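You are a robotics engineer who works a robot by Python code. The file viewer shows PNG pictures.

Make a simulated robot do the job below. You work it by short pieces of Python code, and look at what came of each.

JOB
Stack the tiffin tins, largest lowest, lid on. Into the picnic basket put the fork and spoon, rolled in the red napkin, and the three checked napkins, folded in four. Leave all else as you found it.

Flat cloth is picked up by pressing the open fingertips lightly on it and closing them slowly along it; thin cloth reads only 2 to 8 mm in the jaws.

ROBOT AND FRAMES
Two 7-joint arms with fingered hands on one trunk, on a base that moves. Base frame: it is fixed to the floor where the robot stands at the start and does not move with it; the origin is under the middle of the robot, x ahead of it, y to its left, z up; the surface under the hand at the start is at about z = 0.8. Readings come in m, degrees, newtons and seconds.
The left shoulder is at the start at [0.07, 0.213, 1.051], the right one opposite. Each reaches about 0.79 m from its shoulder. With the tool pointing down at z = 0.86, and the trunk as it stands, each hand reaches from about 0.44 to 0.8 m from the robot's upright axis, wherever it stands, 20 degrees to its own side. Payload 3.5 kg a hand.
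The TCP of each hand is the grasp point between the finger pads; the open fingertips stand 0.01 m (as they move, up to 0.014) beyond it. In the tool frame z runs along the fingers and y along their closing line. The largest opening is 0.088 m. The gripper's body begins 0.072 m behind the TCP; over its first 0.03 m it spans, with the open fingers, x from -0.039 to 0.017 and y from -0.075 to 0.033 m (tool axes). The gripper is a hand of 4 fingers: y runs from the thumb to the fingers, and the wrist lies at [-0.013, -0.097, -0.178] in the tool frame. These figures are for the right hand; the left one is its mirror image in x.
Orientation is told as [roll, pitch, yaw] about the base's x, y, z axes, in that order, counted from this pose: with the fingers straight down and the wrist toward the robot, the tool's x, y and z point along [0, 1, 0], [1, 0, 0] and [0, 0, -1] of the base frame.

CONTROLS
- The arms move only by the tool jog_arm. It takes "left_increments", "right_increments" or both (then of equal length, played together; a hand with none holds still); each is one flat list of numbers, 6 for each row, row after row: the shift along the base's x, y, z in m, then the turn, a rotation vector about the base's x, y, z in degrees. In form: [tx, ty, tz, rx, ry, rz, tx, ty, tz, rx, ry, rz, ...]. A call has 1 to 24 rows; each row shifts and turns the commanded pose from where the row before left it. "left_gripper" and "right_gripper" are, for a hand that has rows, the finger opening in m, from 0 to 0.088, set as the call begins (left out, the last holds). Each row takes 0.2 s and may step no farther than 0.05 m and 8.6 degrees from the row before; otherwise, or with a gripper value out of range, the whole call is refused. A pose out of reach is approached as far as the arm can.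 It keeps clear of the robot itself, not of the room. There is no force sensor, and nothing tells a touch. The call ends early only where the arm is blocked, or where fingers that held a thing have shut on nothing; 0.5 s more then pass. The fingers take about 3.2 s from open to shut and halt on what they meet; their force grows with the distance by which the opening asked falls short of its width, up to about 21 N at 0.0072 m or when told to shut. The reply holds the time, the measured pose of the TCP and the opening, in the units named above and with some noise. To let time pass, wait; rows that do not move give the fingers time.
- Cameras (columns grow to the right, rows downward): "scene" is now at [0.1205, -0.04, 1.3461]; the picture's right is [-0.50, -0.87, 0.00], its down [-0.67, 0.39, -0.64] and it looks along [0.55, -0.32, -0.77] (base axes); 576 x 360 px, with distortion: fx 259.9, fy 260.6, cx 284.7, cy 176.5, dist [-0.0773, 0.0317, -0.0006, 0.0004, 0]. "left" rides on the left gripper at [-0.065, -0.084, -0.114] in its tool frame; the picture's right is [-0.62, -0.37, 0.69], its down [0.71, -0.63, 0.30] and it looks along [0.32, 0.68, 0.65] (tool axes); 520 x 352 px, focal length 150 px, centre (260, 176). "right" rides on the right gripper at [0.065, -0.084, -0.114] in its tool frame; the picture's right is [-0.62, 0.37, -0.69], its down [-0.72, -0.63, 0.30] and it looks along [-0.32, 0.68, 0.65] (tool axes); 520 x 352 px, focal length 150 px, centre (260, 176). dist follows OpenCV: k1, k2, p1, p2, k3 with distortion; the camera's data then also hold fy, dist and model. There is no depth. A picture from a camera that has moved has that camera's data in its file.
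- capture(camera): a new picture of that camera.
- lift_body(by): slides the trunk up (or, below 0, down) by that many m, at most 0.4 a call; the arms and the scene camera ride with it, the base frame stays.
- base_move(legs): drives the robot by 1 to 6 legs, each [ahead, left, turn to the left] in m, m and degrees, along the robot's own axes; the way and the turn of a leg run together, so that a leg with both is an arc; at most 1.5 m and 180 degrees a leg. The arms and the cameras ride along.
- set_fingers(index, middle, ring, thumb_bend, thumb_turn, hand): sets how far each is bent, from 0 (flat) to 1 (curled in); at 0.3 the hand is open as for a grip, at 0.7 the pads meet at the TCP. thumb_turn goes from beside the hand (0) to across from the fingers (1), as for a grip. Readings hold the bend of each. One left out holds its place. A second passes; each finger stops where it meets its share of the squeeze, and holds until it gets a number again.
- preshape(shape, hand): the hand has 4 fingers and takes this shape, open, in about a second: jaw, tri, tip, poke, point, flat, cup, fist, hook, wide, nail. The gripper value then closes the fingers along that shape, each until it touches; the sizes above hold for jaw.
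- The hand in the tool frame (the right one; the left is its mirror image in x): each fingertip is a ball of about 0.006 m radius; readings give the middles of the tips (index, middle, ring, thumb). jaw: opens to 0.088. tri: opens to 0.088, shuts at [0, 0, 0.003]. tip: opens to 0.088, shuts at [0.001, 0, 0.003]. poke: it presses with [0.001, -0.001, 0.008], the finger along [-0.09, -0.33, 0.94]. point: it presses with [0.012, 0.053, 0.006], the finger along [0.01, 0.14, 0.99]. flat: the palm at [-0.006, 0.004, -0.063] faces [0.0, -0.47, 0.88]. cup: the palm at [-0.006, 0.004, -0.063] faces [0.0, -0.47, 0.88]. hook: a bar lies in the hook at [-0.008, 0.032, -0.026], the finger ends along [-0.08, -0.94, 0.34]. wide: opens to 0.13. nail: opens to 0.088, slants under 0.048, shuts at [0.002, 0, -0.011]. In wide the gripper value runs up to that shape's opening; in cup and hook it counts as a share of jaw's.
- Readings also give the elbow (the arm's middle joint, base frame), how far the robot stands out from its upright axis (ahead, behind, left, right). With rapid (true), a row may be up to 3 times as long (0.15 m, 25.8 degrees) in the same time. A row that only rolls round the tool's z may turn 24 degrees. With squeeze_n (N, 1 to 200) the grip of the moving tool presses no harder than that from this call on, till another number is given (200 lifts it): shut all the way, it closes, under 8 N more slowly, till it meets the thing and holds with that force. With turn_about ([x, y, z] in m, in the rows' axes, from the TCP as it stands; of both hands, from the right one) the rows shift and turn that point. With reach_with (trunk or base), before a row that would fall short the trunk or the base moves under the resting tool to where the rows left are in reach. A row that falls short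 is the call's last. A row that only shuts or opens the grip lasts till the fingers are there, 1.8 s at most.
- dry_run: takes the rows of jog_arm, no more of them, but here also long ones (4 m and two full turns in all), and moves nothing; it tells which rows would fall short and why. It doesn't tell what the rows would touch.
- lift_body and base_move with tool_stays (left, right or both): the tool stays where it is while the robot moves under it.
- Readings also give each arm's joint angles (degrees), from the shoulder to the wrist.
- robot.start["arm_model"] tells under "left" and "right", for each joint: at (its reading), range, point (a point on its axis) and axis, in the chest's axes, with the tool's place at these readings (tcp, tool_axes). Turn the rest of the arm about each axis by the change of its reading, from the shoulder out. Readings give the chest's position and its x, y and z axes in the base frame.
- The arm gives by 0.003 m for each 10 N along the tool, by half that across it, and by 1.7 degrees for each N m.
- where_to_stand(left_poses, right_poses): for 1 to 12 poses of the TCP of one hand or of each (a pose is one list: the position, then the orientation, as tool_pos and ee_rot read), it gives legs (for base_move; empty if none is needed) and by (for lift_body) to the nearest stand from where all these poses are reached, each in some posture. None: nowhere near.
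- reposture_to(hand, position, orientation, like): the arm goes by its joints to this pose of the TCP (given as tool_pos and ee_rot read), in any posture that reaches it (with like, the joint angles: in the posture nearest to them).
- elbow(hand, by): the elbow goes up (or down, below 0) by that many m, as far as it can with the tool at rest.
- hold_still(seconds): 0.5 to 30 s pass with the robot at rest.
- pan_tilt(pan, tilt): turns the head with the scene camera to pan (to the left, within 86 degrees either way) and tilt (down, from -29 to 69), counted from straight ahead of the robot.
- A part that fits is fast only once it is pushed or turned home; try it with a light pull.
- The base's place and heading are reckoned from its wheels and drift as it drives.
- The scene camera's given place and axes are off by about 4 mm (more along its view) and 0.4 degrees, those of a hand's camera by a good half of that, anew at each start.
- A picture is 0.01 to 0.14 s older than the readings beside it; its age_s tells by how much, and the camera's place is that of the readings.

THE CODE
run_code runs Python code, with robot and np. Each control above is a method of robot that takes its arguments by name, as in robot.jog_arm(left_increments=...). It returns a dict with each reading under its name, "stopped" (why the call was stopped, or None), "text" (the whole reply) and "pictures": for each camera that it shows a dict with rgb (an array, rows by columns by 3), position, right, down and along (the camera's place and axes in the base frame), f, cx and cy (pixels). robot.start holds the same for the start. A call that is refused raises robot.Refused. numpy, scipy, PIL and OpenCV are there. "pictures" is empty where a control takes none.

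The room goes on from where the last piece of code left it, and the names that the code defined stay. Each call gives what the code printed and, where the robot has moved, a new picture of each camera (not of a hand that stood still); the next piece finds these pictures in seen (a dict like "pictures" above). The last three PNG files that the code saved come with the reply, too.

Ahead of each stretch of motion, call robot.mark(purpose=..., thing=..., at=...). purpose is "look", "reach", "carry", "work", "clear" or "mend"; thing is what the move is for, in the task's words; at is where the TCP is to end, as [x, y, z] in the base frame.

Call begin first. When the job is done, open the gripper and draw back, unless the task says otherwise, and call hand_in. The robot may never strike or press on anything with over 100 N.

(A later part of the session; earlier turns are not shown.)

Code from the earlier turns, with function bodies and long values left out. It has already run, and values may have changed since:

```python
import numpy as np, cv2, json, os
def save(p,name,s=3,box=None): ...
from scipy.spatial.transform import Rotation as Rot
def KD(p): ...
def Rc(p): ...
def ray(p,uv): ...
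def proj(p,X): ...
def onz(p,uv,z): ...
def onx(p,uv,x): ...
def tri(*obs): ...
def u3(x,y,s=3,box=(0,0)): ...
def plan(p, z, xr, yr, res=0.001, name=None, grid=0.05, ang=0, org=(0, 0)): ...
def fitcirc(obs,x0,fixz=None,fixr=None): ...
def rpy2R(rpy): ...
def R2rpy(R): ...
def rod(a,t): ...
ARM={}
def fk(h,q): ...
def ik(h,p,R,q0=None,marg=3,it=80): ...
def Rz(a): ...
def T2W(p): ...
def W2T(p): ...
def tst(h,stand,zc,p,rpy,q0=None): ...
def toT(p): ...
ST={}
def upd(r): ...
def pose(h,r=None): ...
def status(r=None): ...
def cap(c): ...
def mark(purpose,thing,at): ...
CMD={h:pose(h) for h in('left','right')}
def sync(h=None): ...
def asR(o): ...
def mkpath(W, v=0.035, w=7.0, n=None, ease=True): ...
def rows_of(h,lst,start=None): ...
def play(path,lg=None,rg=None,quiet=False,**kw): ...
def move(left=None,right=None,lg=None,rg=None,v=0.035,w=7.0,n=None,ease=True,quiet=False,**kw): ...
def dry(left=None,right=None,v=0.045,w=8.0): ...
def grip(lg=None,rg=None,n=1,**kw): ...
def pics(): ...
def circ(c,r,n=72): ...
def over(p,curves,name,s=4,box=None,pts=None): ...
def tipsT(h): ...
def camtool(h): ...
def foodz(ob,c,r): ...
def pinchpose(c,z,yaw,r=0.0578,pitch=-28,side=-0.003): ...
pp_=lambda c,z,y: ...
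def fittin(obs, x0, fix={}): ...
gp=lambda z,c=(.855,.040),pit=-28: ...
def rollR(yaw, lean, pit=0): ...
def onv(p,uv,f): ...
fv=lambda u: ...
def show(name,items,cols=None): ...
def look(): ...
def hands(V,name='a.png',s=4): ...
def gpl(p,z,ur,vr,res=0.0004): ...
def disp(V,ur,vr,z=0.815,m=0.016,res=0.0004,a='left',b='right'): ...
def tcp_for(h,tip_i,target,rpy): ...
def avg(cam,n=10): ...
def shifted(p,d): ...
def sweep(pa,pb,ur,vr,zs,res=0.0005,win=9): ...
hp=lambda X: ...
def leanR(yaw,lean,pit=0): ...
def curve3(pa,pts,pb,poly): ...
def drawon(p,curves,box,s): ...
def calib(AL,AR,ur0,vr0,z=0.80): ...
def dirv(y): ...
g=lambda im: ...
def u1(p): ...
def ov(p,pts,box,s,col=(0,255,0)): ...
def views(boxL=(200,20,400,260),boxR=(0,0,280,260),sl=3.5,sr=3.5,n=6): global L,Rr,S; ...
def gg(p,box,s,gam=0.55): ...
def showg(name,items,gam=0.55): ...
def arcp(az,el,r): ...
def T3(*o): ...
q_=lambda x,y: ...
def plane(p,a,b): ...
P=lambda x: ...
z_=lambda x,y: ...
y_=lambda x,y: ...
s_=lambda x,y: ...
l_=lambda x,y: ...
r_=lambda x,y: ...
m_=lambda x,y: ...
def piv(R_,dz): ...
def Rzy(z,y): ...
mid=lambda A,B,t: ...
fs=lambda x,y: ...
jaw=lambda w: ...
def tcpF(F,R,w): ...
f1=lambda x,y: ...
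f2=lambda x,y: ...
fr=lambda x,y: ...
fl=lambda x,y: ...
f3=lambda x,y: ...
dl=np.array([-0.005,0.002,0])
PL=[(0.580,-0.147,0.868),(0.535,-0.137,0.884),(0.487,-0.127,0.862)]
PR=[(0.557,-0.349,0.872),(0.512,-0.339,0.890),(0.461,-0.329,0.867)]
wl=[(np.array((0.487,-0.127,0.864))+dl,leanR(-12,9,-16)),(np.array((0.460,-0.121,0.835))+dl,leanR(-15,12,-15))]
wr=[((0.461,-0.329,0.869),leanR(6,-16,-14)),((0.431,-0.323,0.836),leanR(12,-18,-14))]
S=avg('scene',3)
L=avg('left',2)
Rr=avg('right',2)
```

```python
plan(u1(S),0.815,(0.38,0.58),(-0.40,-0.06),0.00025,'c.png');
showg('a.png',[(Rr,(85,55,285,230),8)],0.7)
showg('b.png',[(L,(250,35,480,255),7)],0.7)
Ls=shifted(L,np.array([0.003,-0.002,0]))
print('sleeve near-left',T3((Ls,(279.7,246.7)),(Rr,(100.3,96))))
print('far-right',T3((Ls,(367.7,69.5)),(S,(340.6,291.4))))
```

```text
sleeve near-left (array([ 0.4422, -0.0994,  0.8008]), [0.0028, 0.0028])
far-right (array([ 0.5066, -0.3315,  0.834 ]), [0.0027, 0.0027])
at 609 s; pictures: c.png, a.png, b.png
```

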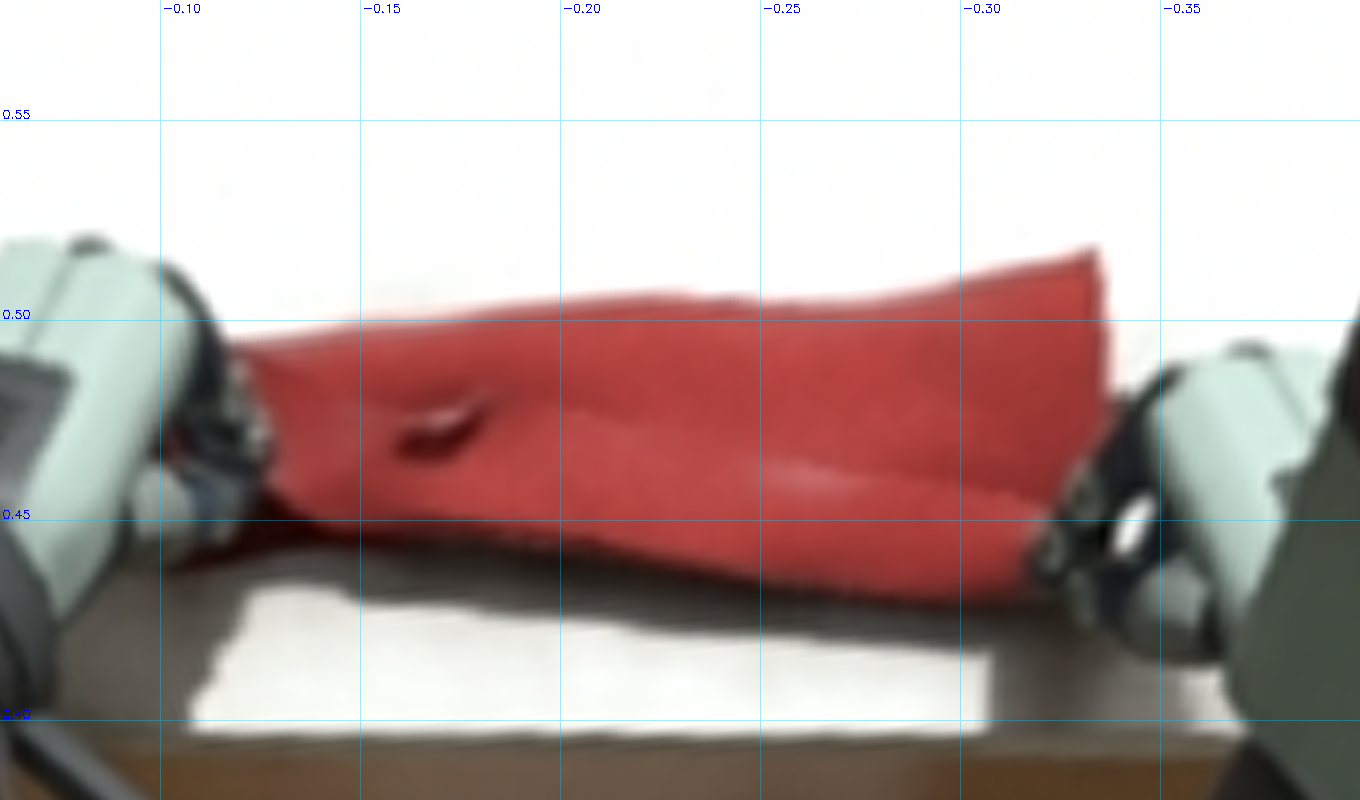

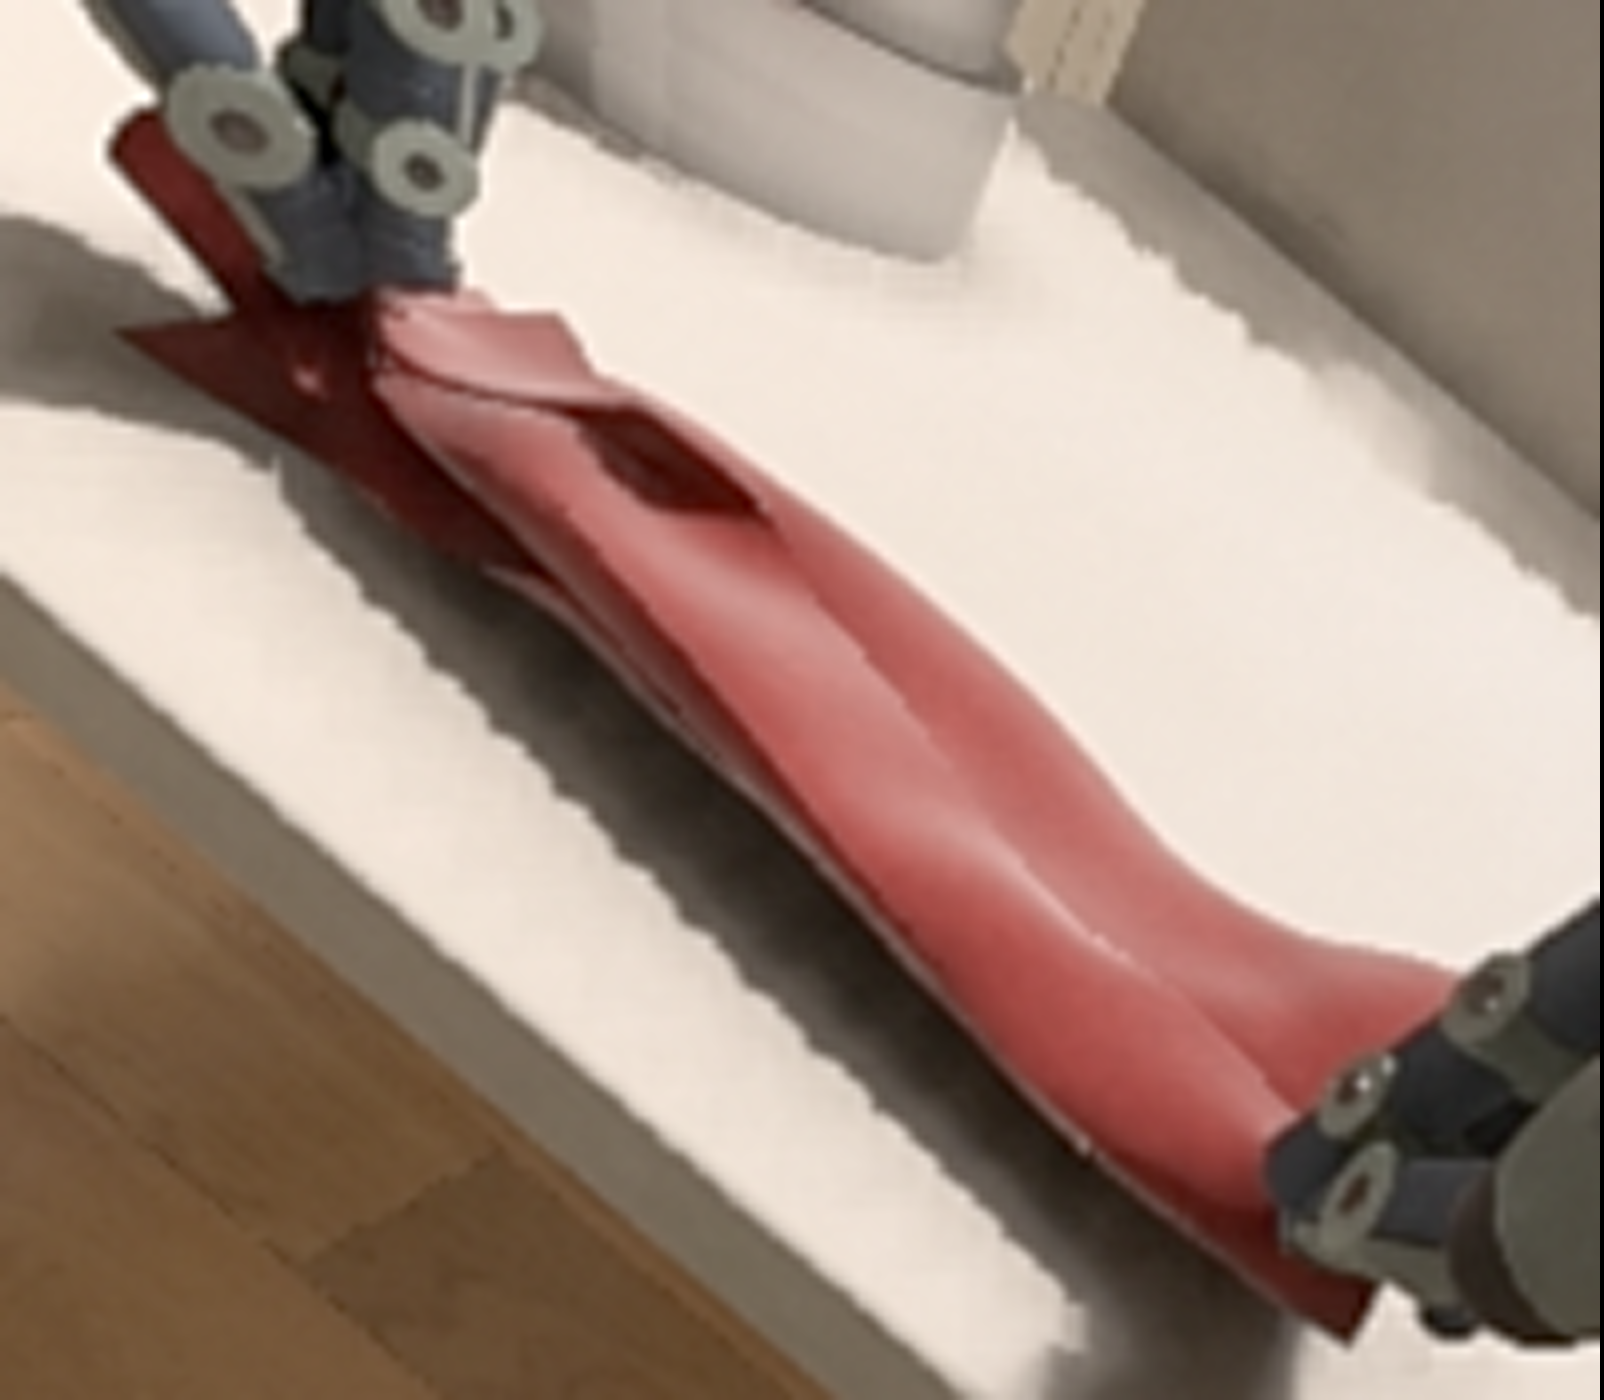

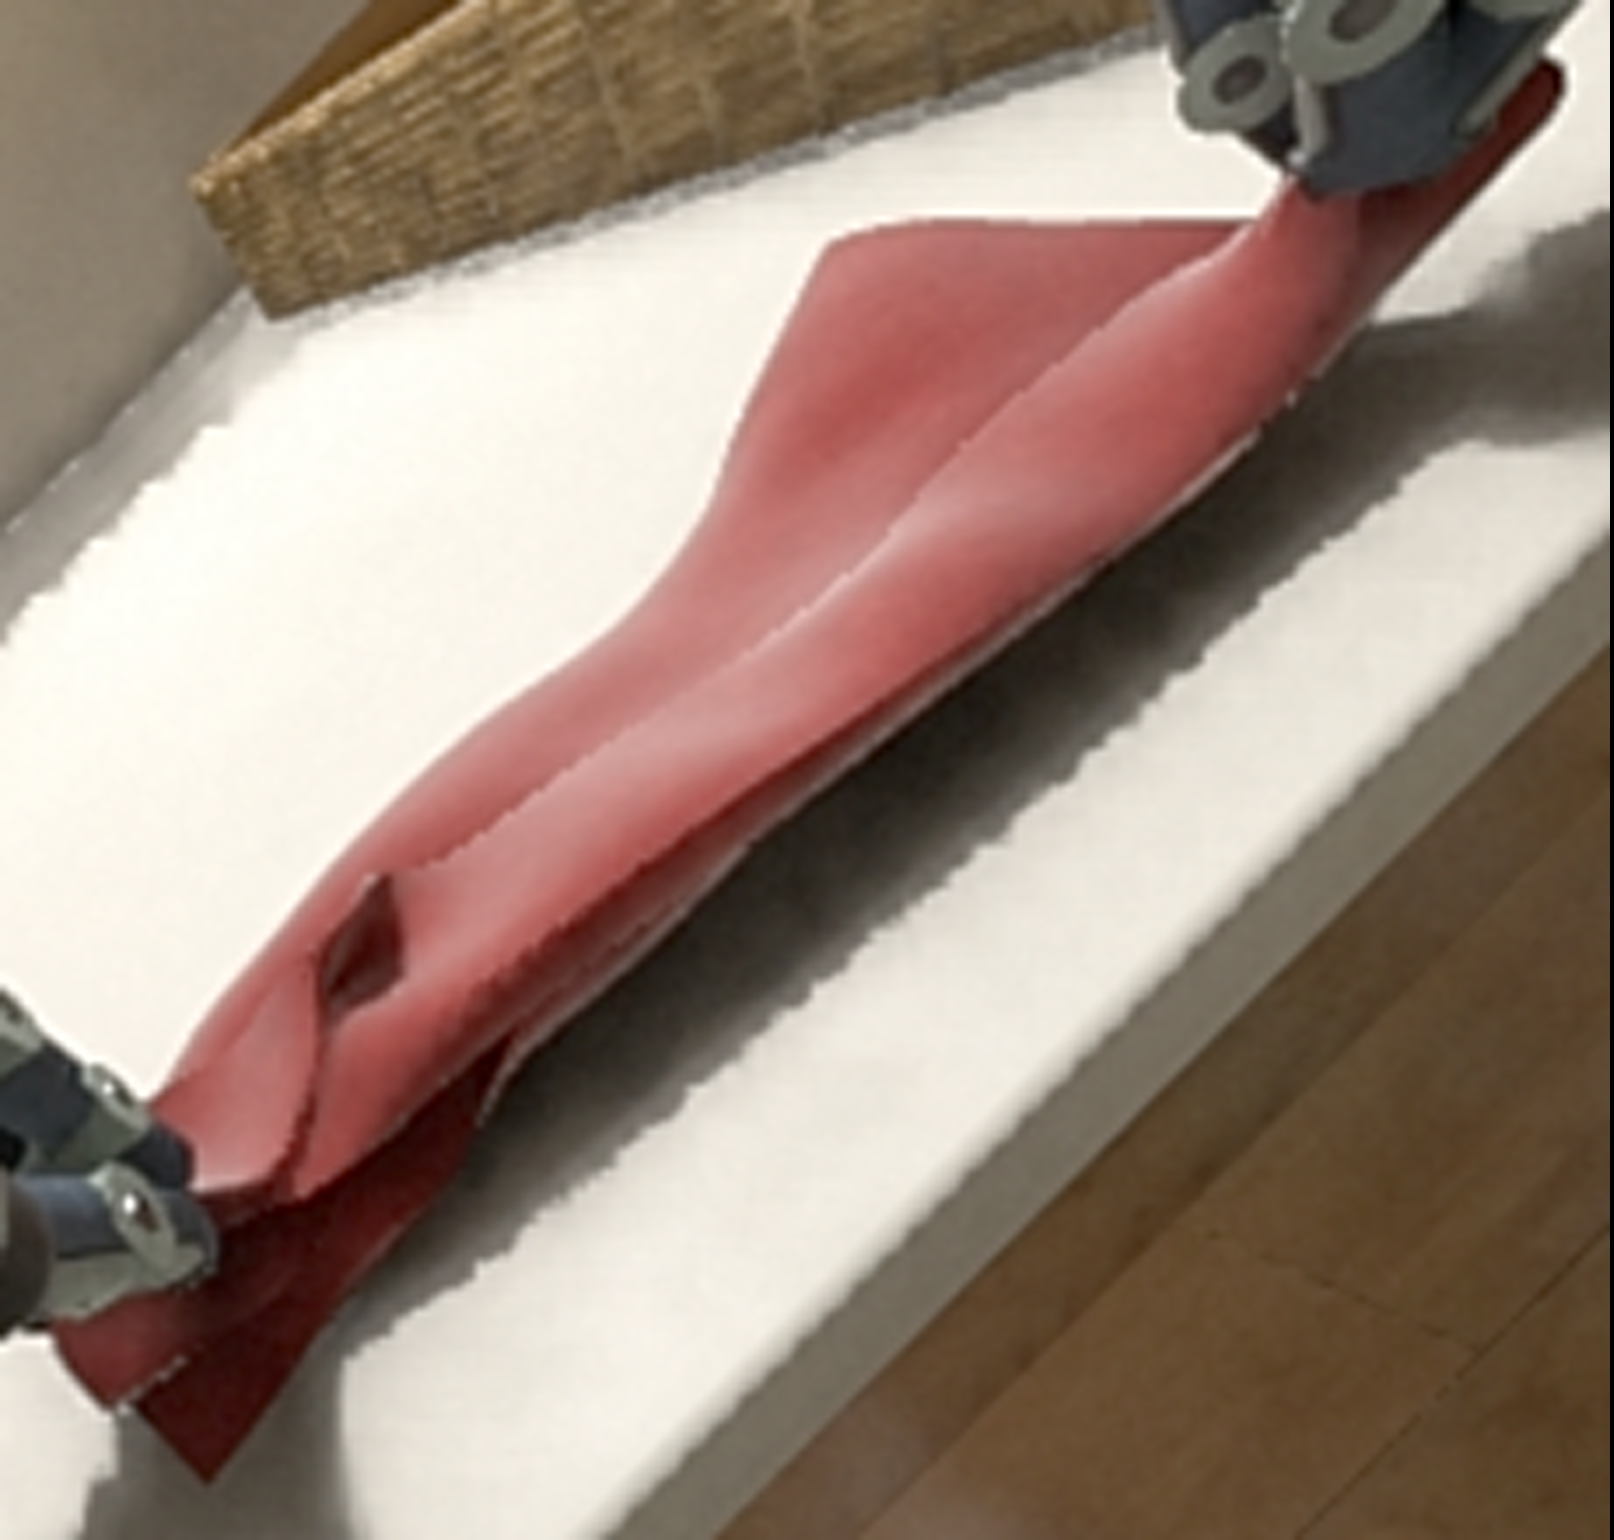

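```python
pl,Rl=CMD['left'];pr,Rq=CMD['right']
wl=[(pl+[-0.008,0.004,0.002],None),((0.448,-0.085,0.845),leanR(-15,22,-10)),((0.46,-0.06,0.86),leanR(-12,32,0))]
wr=[(pr+[-0.008,-0.003,0.002],None),((0.432,-0.358,0.848),leanR(12,-24,-10)),((0.45,-0.378,0.868),leanR(10,-32,0))]
dry(left=wl,right=wr)
p,R=np.array(wr[-1][0]),wr[-1][1]
print([(p+R@q).round(3) for q in ([-0.039,-0.075,-0.072],[-0.039,0.033,-0.072],[-0.023,0.02,0])])
```

```text
right hand would fall short: row 3, 4, 5 (row 3: the arm would meet the robot's body; short by 0.016 m and 5.0 degrees; another posture of the arm reaches the last pose; with reach_with the robot looks for a place from which the rows are in reach)
left fingertips at the last pose, as now bent (base frame): [[0.441, -0.147, 0.86], [0.444, -0.136, 0.851], [0.447, -0.123, 0.848], [0.434, -0.14, 0.857]]
right fingertips at the last pose, as now bent (base frame): [[0.376, -0.447, 0.871], [0.381, -0.459, 0.86], [0.376, -0.473, 0.857], [0.375, -0.454, 0.867]]
[array([ 0.389, -0.461,  0.908]), array([ 0.495, -0.442,  0.908]), array([ 0.473, -0.394,  0.856])]
at 609 s; pictures: scene
```

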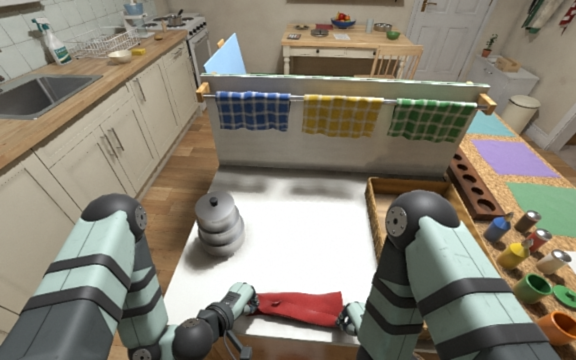

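```python
mark('work','red napkin',CMD['right'][0])
upd(robot.base_move(legs=[[-0.08,0,0]],tool_stays='both'))
sync();status()
pl,Rl=CMD['left'];pr,Rq=CMD['right']
wl=[(pl+[-0.008,0.004,0.002],None),((0.448,-0.085,0.845),leanR(-15,22,-10)),((0.46,-0.06,0.86),leanR(-12,32,0))]
wr=[(pr+[-0.008,-0.003,0.002],None),((0.432,-0.358,0.848),leanR(12,-24,-10)),((0.45,-0.378,0.868),leanR(10,-32,0))]
dry(left=wl,right=wr)
S=avg('scene',3);L=avg('left',2);Rr=avg('right',2)
showg('b.png',[(Rr,(0,0,330,352),3),(L,(190,0,520,352),3)],0.6)
```

```text
t 611.1 stopped None base [ 0.0544 -0.2265] -0.1 zc 1.1694
  left [ 0.4545 -0.1211  0.8355] [-12.5 -14.6 -11.6] w 0.0 jaw q [103.9, 9.7, -1.7, 132.8, -64.8, 61.1, -69.0] elb [0.41 0.04 1.21]
  right [ 0.4334 -0.3241  0.837 ] [ 18.4 -13.4   7. ] w 0.0 jaw q [100.6, -22.7, 10.5, 135.7, 77.9, 87.2, 94.4] elb [ 0.39 -0.32  1.19]
right hand would fall short: row 2, 3, 4, 5 (row 2: the arm would meet the robot's body; short by 0.013 m and 3.0 degrees; another posture of the arm reaches the last pose; with reach_with the robot looks for a place from which the rows are in reach)
left fingertips at the last pose, as now bent (base frame): [[0.443, -0.145, 0.86], [0.445, -0.135, 0.85], [0.448, -0.121, 0.848], [0.436, -0.139, 0.856]]
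right fingertips at the last pose, as now bent (base frame): [[0.374, -0.446, 0.87], [0.379, -0.457, 0.859], [0.375, -0.471, 0.855], [0.373, -0.453, 0.866]]
at 611 s; pictures: scene, b.png
```

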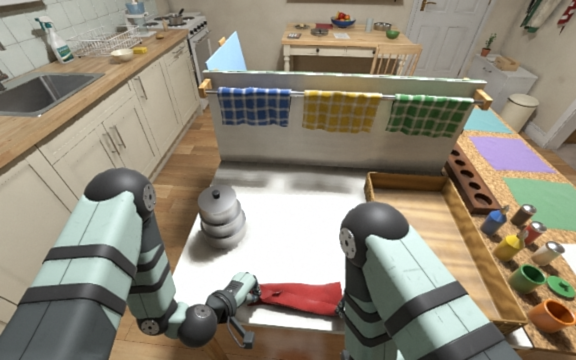

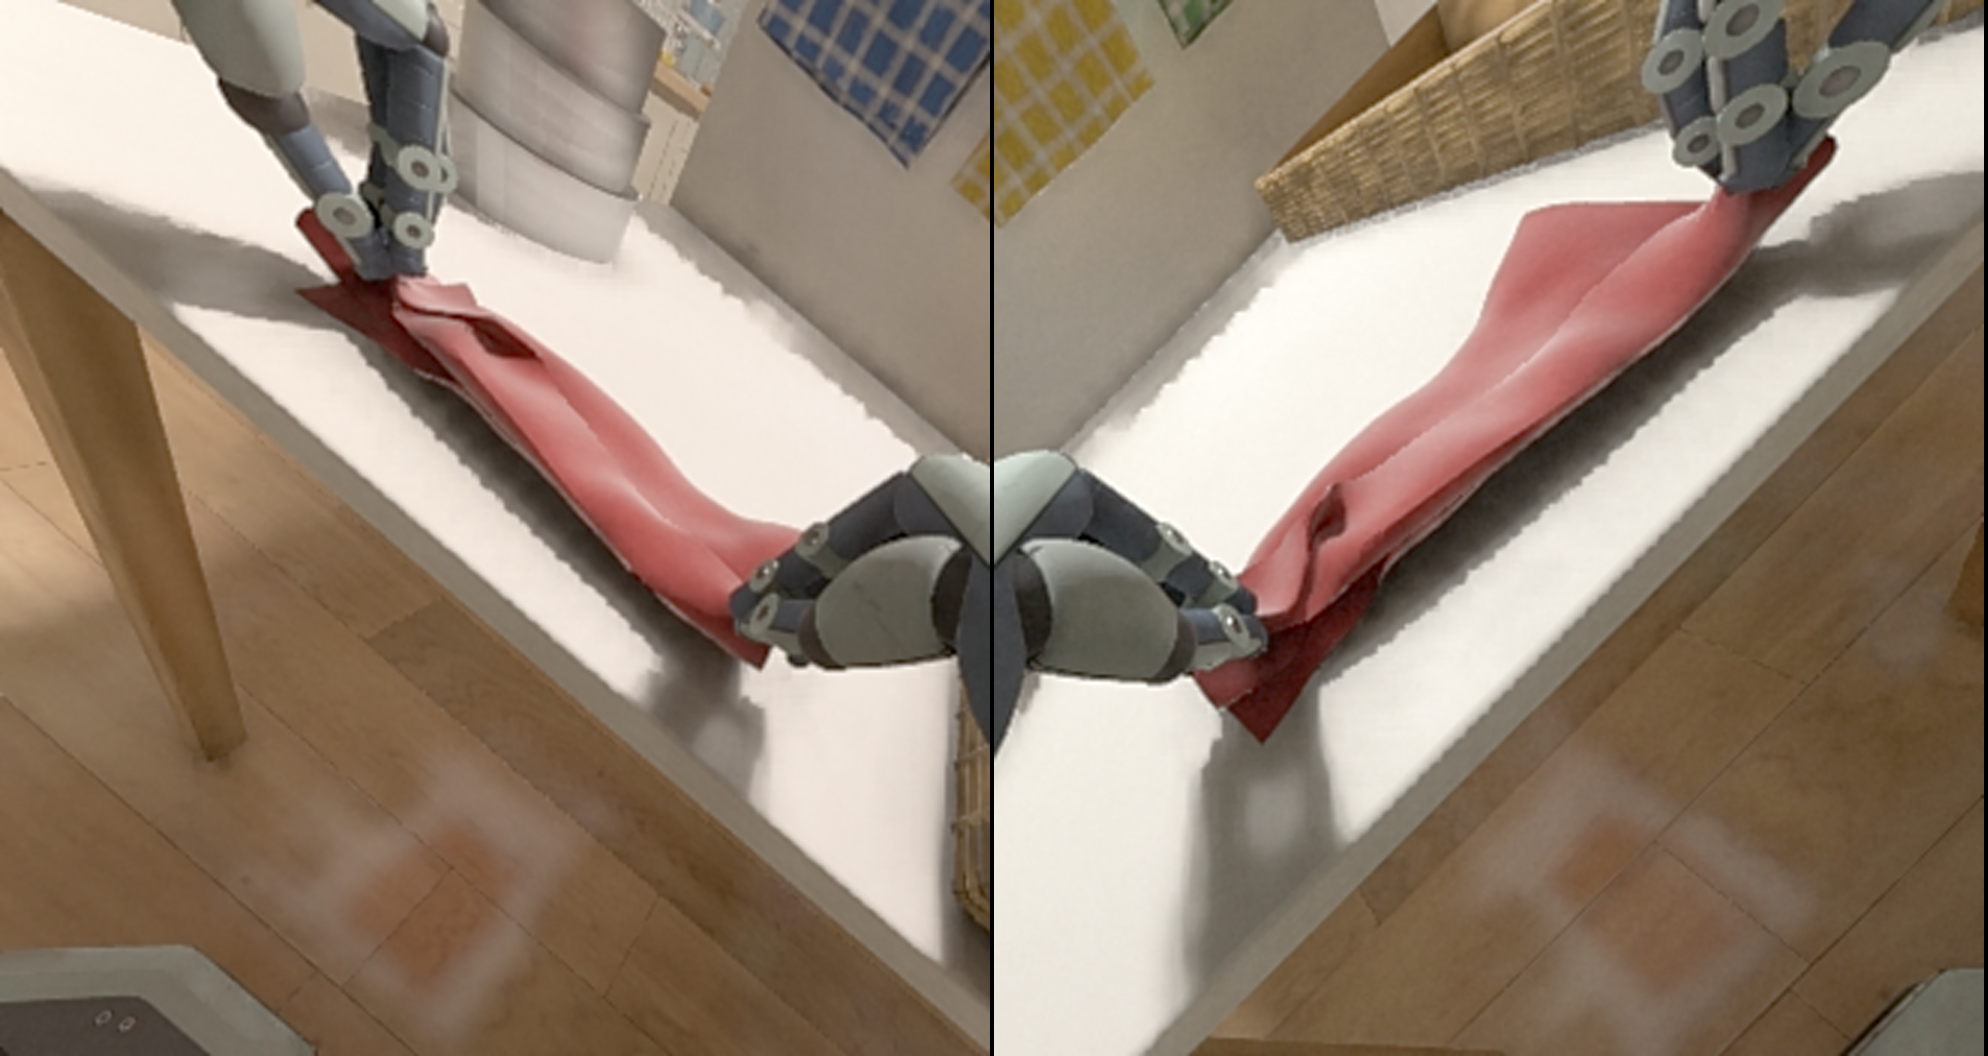

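```python
def selfmotion(h,q0,sgn,N=40,step=5):
    q=np.array(q0,float);P0,Rz,_,_=fk(h,q);prev=None;out=[]
    for k in range(N):
        P,Rq,pts,axs=fk(h,q);J=np.vstack([np.cross(axs,P-pts).T,0.25*axs.T])
        n=np.linalg.svd(J)[2][-1]
        if prev is None: n*=sgn*np.sign(n[1])
        elif n@prev<0:n=-n
        prev=n;q=q+n*step
        for _ in range(3):
            P,Rq,pts,axs=fk(h,q);J=np.vstack([np.cross(axs,P-pts).T,0.25*axs.T])
            q=q+np.degrees(np.linalg.pinv(J)@np.r_[P0-P,0.25*Rot.from_matrix(Rz@Rq.T).as_rotvec()])
        out.append((q.copy(),pts[3].copy()))
    return out
for h in('right','left'):
  for q,e in selfmotion(h,ST[h+'_joint angles'],1,N=48)[::4]: print(h,np.round(q),np.round(e+[0.0544,-0.2265,1.1694],2))
```

```text
right [100. -20.  12. 136.  82.  88.  95.] [ 0.4  -0.33  1.19]
right [ 96. -11.  19. 135.  97.  89.  98.] [ 0.41 -0.38  1.17]
right [ 92.  -0.  27. 134. 111.  91.  98.] [ 0.42 -0.42  1.15]
right [ 86.   9.  37. 134. 124.  93.  96.] [ 0.41 -0.47  1.13]
right [ 78.  18.  48. 133. 136.  95.  93.] [ 0.4  -0.51  1.09]
right [ 70.  25.  61. 133. 146.  97.  89.] [ 0.38 -0.54  1.06]
right [ 60.  29.  74. 132. 155.  98.  85.] [ 0.35 -0.56  1.03]
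right [ 49.  31.  88. 132. 163.  99.  81.] [ 0.33 -0.56  0.99]
right [ 39.  30. 102. 132. 171. 100.  76.] [ 0.3  -0.56  0.96]
right [ 29.  27. 116. 132. 179. 100.  71.] [ 0.26 -0.55  0.94]
right [ 19.  22. 130. 132. 188. 100.  65.] [ 0.23 -0.53  0.91]
right [ 12.  14. 143. 132. 197.  99.  60.] [ 0.21 -0.49  0.89]
left [104.  13.   1. 133. -62.  61. -70.] [0.41 0.05 1.21]
left [101.  25.  10. 133. -52.  59. -76.] [0.39 0.11 1.19]
left [ 96.  37.  21. 134. -42.  57. -82.] [0.37 0.16 1.17]
left [ 89.  46.  34. 134. -34.  56. -87.] [0.34 0.19 1.14]
left [ 79.  53.  47. 134. -27.  56. -91.] [0.31 0.21 1.11]
left [ 68.  57.  62. 134. -21.  55. -95.] [0.28 0.22 1.09]
left [ 56.  59.  76. 134. -15.  55. -98.] [0.26 0.23 1.07]
left [  43.   60.   91.  134.  -10.   55. -101.] [0.24 0.23 1.04]
left [  31.   59.  106.  134.   -5.   55. -104.] [0.22 0.23 1.02]
left [  19.   56.  120.  134.   -0.   55. -107.] [0.2  0.22 1.  ]
left [   8.   51.  134.  134.    6.   55. -111.] [0.17 0.2  0.97]
left [  -1.   44.  147.  134.   14.   55. -115.] [0.14 0.18 0.94]
at 611 s; pictures: none, as the robot has not moved
```

```python
pl,Rl=CMD['left'];pr,Rq=CMD['right']
wl=[(pl+[-0.006,0.004,0.003],None),((0.452,-0.095,0.858),leanR(-15,18,-6)),((0.468,-0.075,0.875),leanR(-8,25,10))]
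wr=[(pr+[-0.003,-0.001,0.003],None),((0.437,-0.338,0.862),leanR(12,-18,-4)),((0.47,-0.365,0.878),leanR(10,-22,12))]
dry(left=wl,right=wr)
q=ST['right_joint angles']
for p,R in wr[1:]:
    print(tst('right',(0.0544,-0.2265),1.1694,p,R2rpy(R),q))
```

```text
right hand would fall short: row 1, 2, 3, 4, 5 (row 1: joint 2, 5 at its end (1 is at the shoulder); short by 0.005 m and 1.0 degrees; another posture of the arm reaches the last pose; with reach_with the robot looks for a place from which the rows are in reach)
left fingertips at the last pose, as now bent (base frame): [[0.448, -0.161, 0.874], [0.449, -0.149, 0.866], [0.453, -0.136, 0.866], [0.441, -0.154, 0.872]]
right fingertips at the last pose, as now bent (base frame): [[0.395, -0.437, 0.879], [0.4, -0.449, 0.87], [0.397, -0.464, 0.869], [0.394, -0.444, 0.876]]
(array([102., -20.,   9., 141.,  81.,  93.,  98.]), 0.0407, array([ 0.4 , -0.33,  1.2 ]))
(array([ 98., -20., -10., 139.,  81., 112., 115.]), 0.1051, array([ 0.4 , -0.34,  1.18]))
at 611 s; pictures: scene
```

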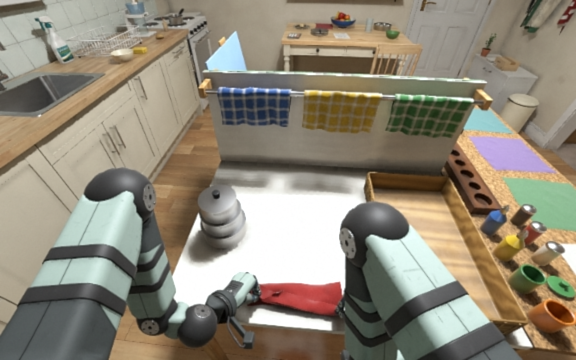

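```python
from scipy.optimize import least_squares
def ikpos(h,p,R,q0,marg=5,wo=0.03):
    bp=W2T(list(ST['robot x, y, heading'][:2])+[0]);o=np.array([bp[0],bp[1],ST['chest position'][2]])
    m=ARM[h];lo=m['rg'][:,0]+marg;hi=m['rg'][:,1]-marg
    def f(q):
        P,Rq,_,_=fk(h,q);return np.r_[P+o-p,wo*Rot.from_matrix(R@Rq.T).as_rotvec(),2e-5*(q-q0)]
    r=least_squares(f,np.clip(q0,lo+.01,hi-.01),bounds=(lo,hi));P,Rq,pts,_=fk(h,r.x)
    return r.x,P+o,Rq
q=np.array(ST['right_joint angles'])
for p in [pr+[0,0,0.004],(0.437,-0.33,0.862),(0.45,-0.335,0.89),(0.50,-0.34,0.90),(0.55,-0.34,0.91)]:
    q,P,Rq2=ikpos('right',np.array(p),Rq,q);print(np.round(q),P.round(3),R2rpy(Rq2).round(1))
print(R2rpy(Rq))
```

```text
[101. -18.  15. 135.  79.  87.  90.] [ 0.433 -0.324  0.841] [ 18.5 -14.7   6.5]
[105. -18.  14. 139.  79.  87.  91.] [ 0.437 -0.33   0.862] [ 18.5 -15.2   6.3]
[107. -18.   8. 139.  79.  97.  97.] [ 0.45  -0.335  0.889] [ 23.2 -18.4   8.1]
[109. -18.  10. 133.  79.  89.  96.] [ 0.499 -0.34   0.9  ] [ 20.4 -25.2   2.7]
[107. -18.   7. 123.  79.  89.  98.] [ 0.549 -0.34   0.91 ] [ 22.6 -32.9  -0.3]
[ 18.4 -13.4   7. ]
at 611 s; pictures: none, as the robot has not moved
```

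```python
q=np.array(ST['right_joint angles']);W=[]
for p in [(0.437,-0.328,0.862),(0.465,-0.333,0.895),(0.51,-0.335,0.94)]:
    q,P,Rq2=ikpos('right',np.array(p),rpy2R([14,-25,3]) if p[2]>0.87 else rpy2R([16,-18,5]),q,marg=9);print(np.round(q),P.round(3),R2rpy(Rq2).round(1));W.append((P,Rq2))
wl=[((0.452,-0.10,0.856),leanR(-15,16,-10)),((0.462,-0.085,0.872),leanR(-12,22,0)),((0.468,-0.075,0.875),leanR(-8,25,8))]
dry(left=wl,right=W)
```

```text
[101. -12.  10. 135.  75. 103.  85.] [ 0.438 -0.328  0.861] [ 24.6 -20.6  10.2]
[104.  -2.  16. 135.  75. 106.  74.] [ 0.467 -0.333  0.893] [ 23.9 -29.5   8.7]
[115. -14.  12. 135.  75.  94.  87.] [ 0.511 -0.335  0.939] [ 20.8 -31.5   5.8]
every row is in reach
left fingertips at the last pose, as now bent (base frame): [[0.448, -0.162, 0.874], [0.45, -0.15, 0.866], [0.453, -0.136, 0.866], [0.441, -0.154, 0.872]]
right fingertips at the last pose, as now bent (base frame): [[0.443, -0.414, 0.939], [0.45, -0.428, 0.934], [0.446, -0.442, 0.931], [0.443, -0.422, 0.936]]
at 611 s; pictures: scene
```

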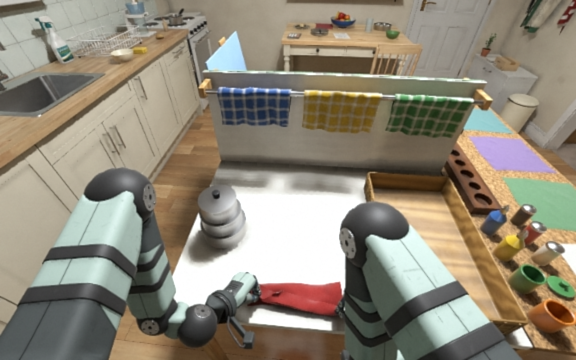

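```python
mark('clear','red napkin',W[-1][0])
grip(lg=0.024,rg=0.024)
L1=avg('left',2);R1=avg('right',2)
move(left=wl,right=W,v=0.022,w=5)
status()
S=avg('scene',3);L=avg('left',2);Rr=avg('right',2)
showg('a.png',[(R1,(0,0,330,352),3),(L1,(190,0,520,352),3)],0.6)
showg('b.png',[(Rr,(0,0,330,352),3),(L,(190,0,520,352),3)],0.6)
plan(u1(S),0.815,(0.38,0.58),(-0.40,-0.06),0.00025,'c.png');
```

```text
left rows 1 at [ 0.4545 -0.1209  0.8356] [-12.5 -14.6 -11.6] w 0.0241 err [-0.   0.2  0.1] 0.0 t 612.3
right rows 1 at [ 0.4332 -0.324   0.837 ] [ 18.3 -13.4   7.1] w 0.022 err [-0.2  0.1  0. ] 0.1 t 612.3
left rows 9 at [ 0.4681 -0.0741  0.8745] [-25.4   7.3 -11.6] w 0.0241 err [ 0.1  0.9 -0.5] 0.3 t 615.1
right rows 9 at [ 0.5106 -0.3351  0.9399] [ 20.6 -31.6   6.1] w 0.022 err [-0.7 -0.1  0.9] 0.3 t 615.1
t 615.1 stopped None base [ 0.0543 -0.2264] -0.1 zc 1.1692
  left [ 0.4681 -0.0741  0.8745] [-25.4   7.3 -11.6] w 0.0241 jaw q [126.5, 5.5, -15.1, 126.2, -42.3, 18.1, -20.1] elb [0.38 0.02 1.32]
  right [ 0.5106 -0.3351  0.9399] [ 20.6 -31.6   6.1] w 0.022 jaw q [116.8, -14.5, 10.8, 136.5, 69.8, 94.8, 83.3] elb [ 0.39 -0.36  1.27]
at 615 s; pictures: scene, right, left, a.png, b.png, c.png
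```

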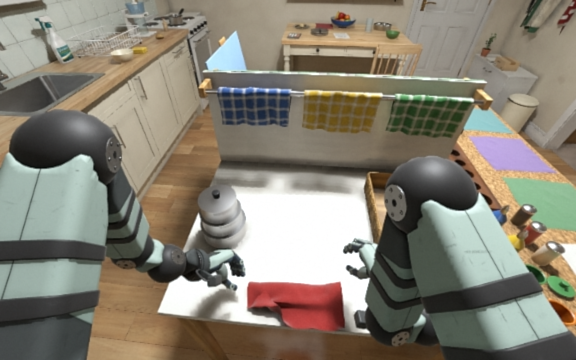

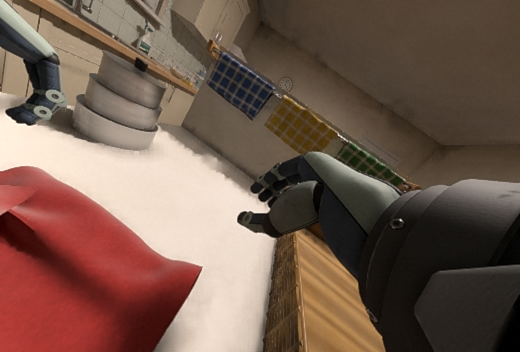

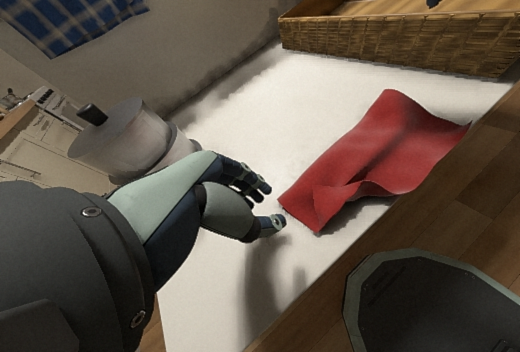

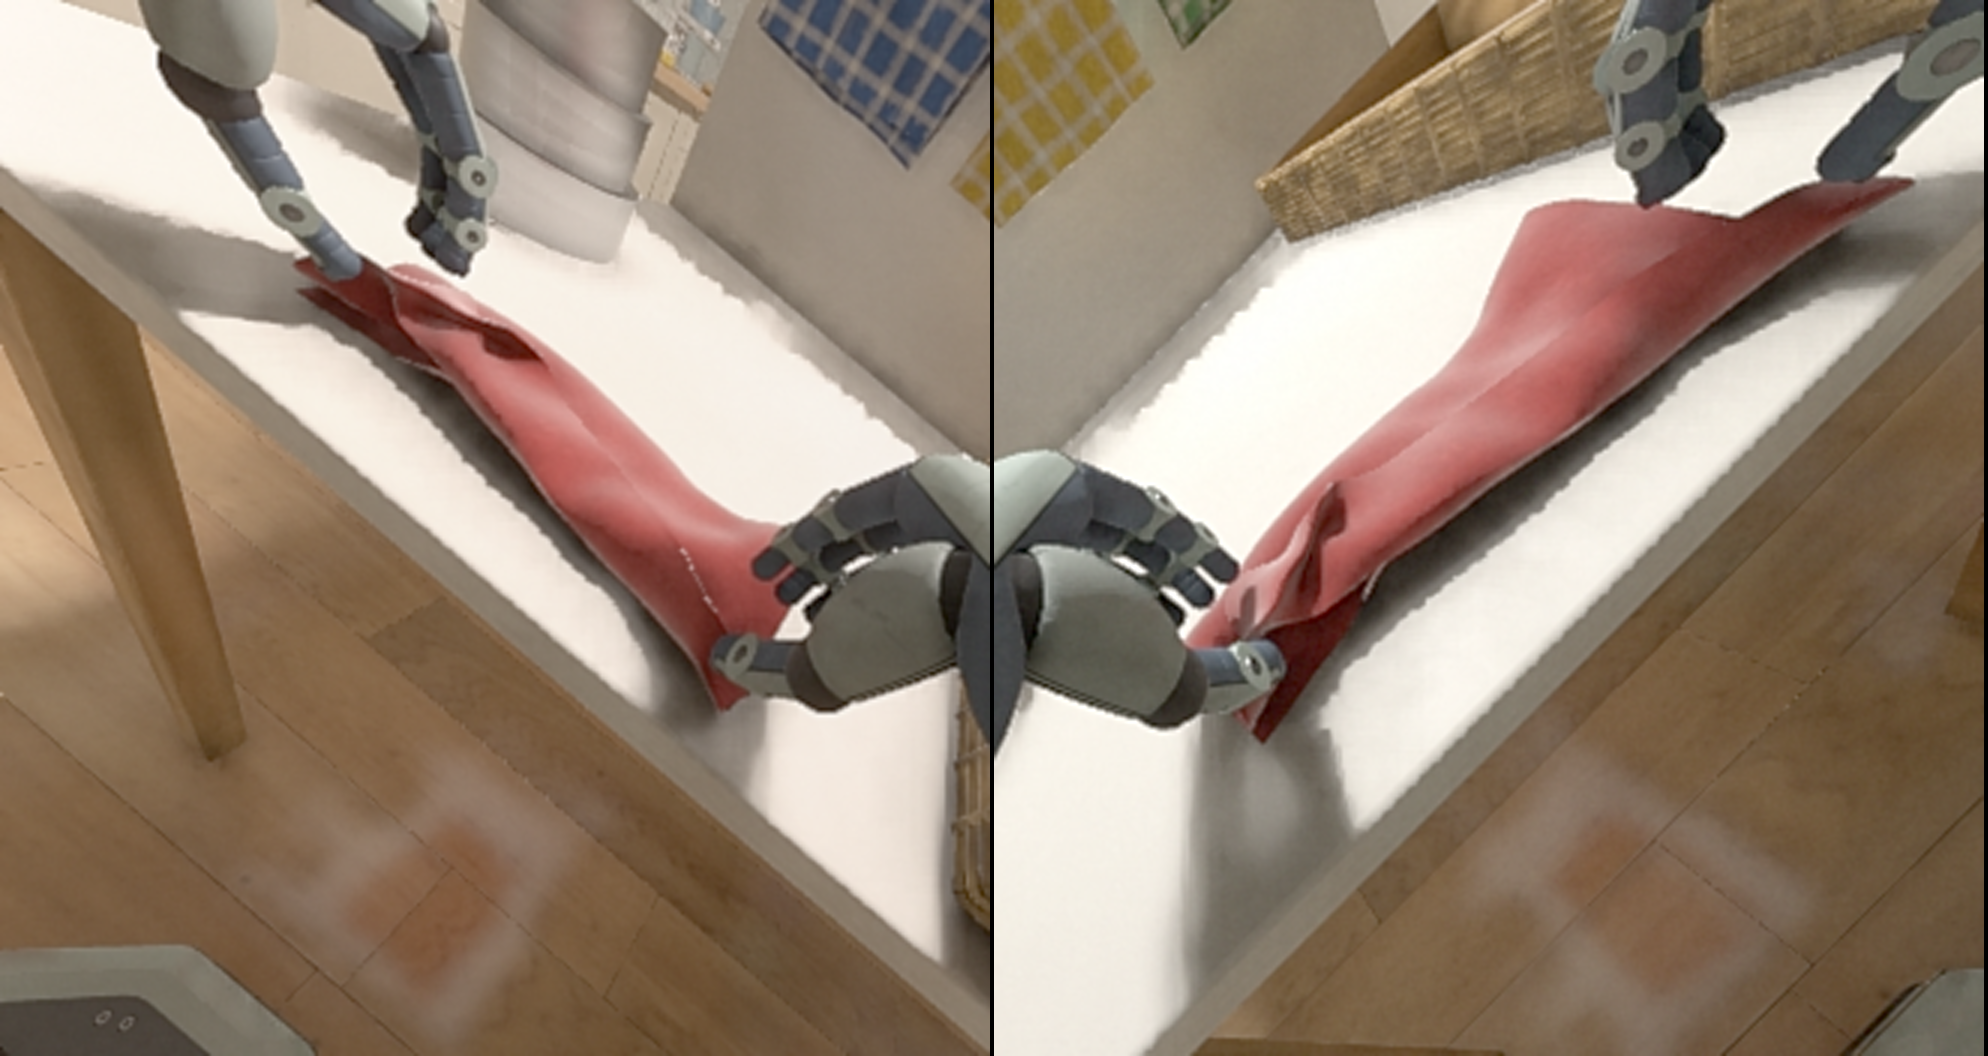

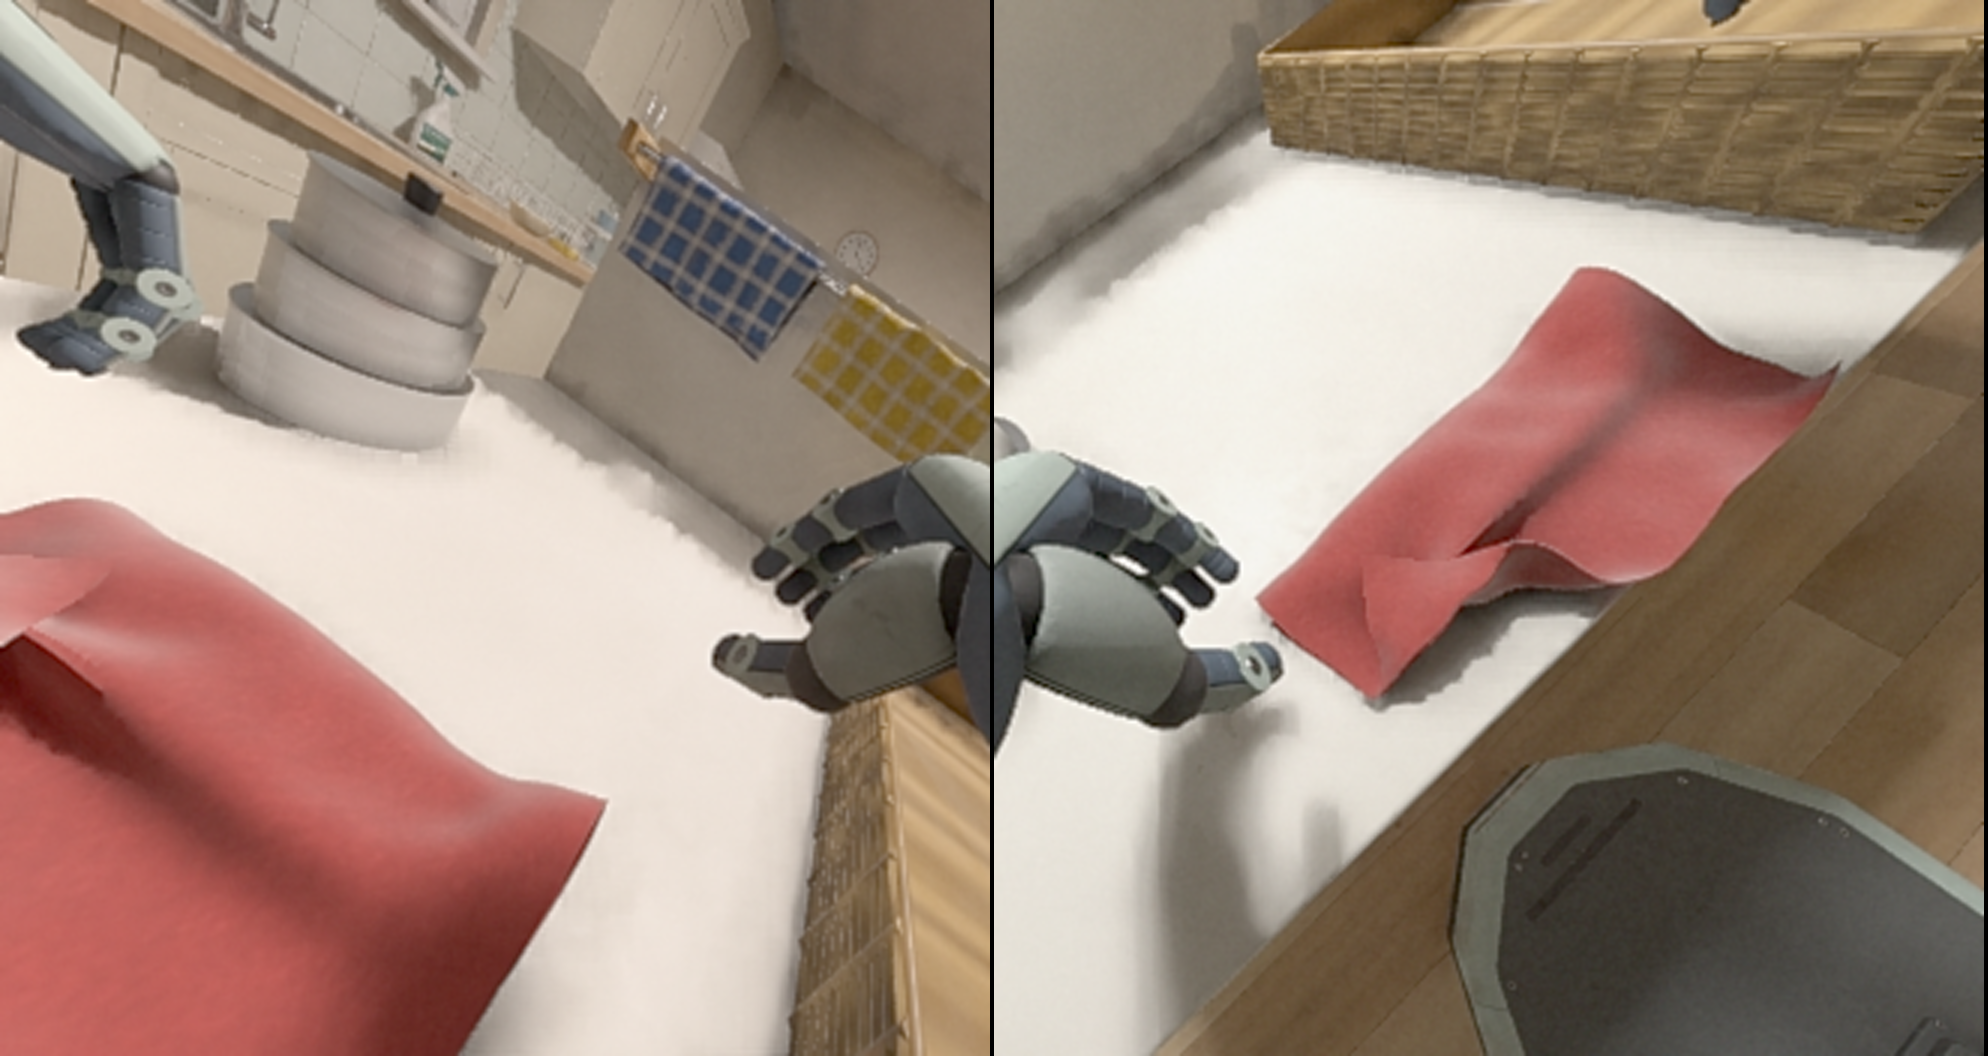

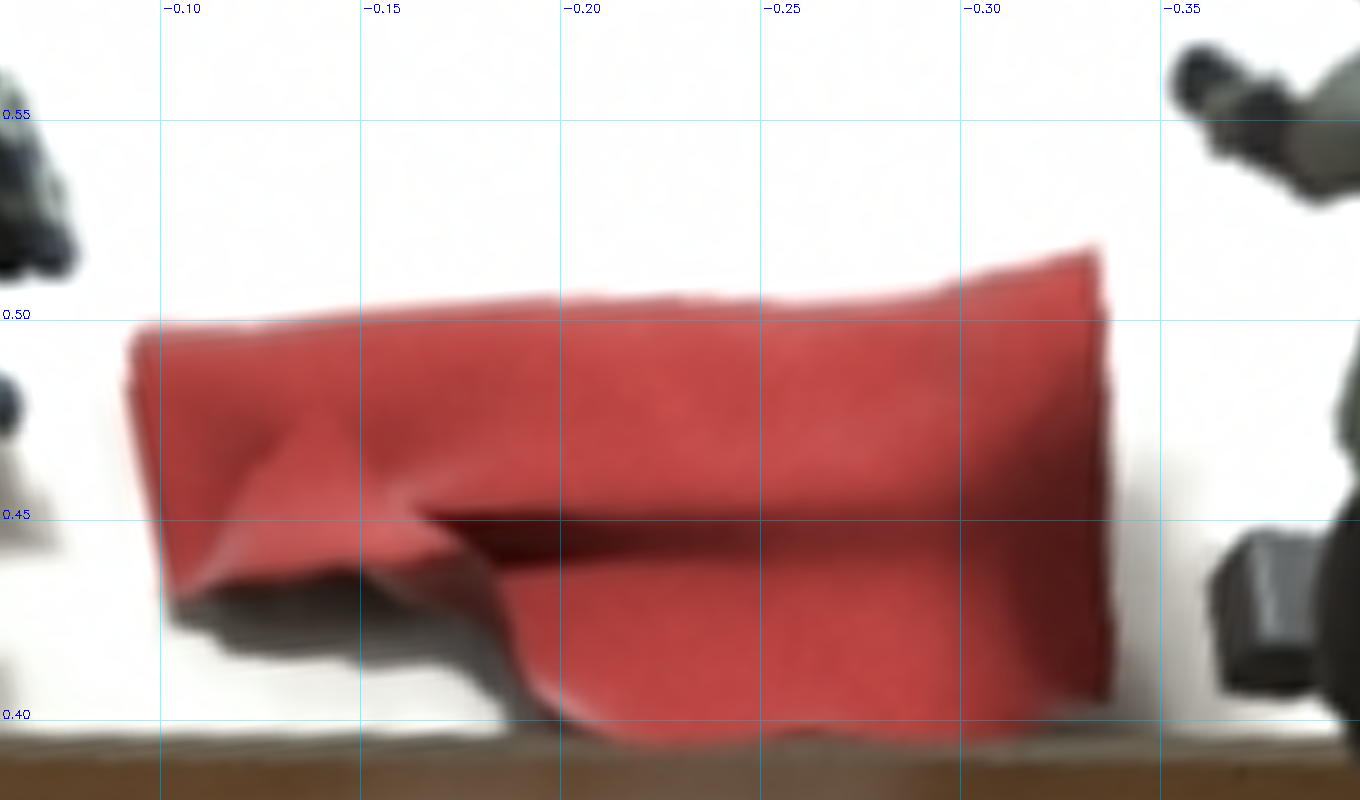

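```python
showg('a.png',[(L,(265,130,420,245),11)],0.8)
showg('b.png',[(S,(240,272,310,332),22)],0.9)
```

```text
at 615 s; pictures: a.png, b.png
```

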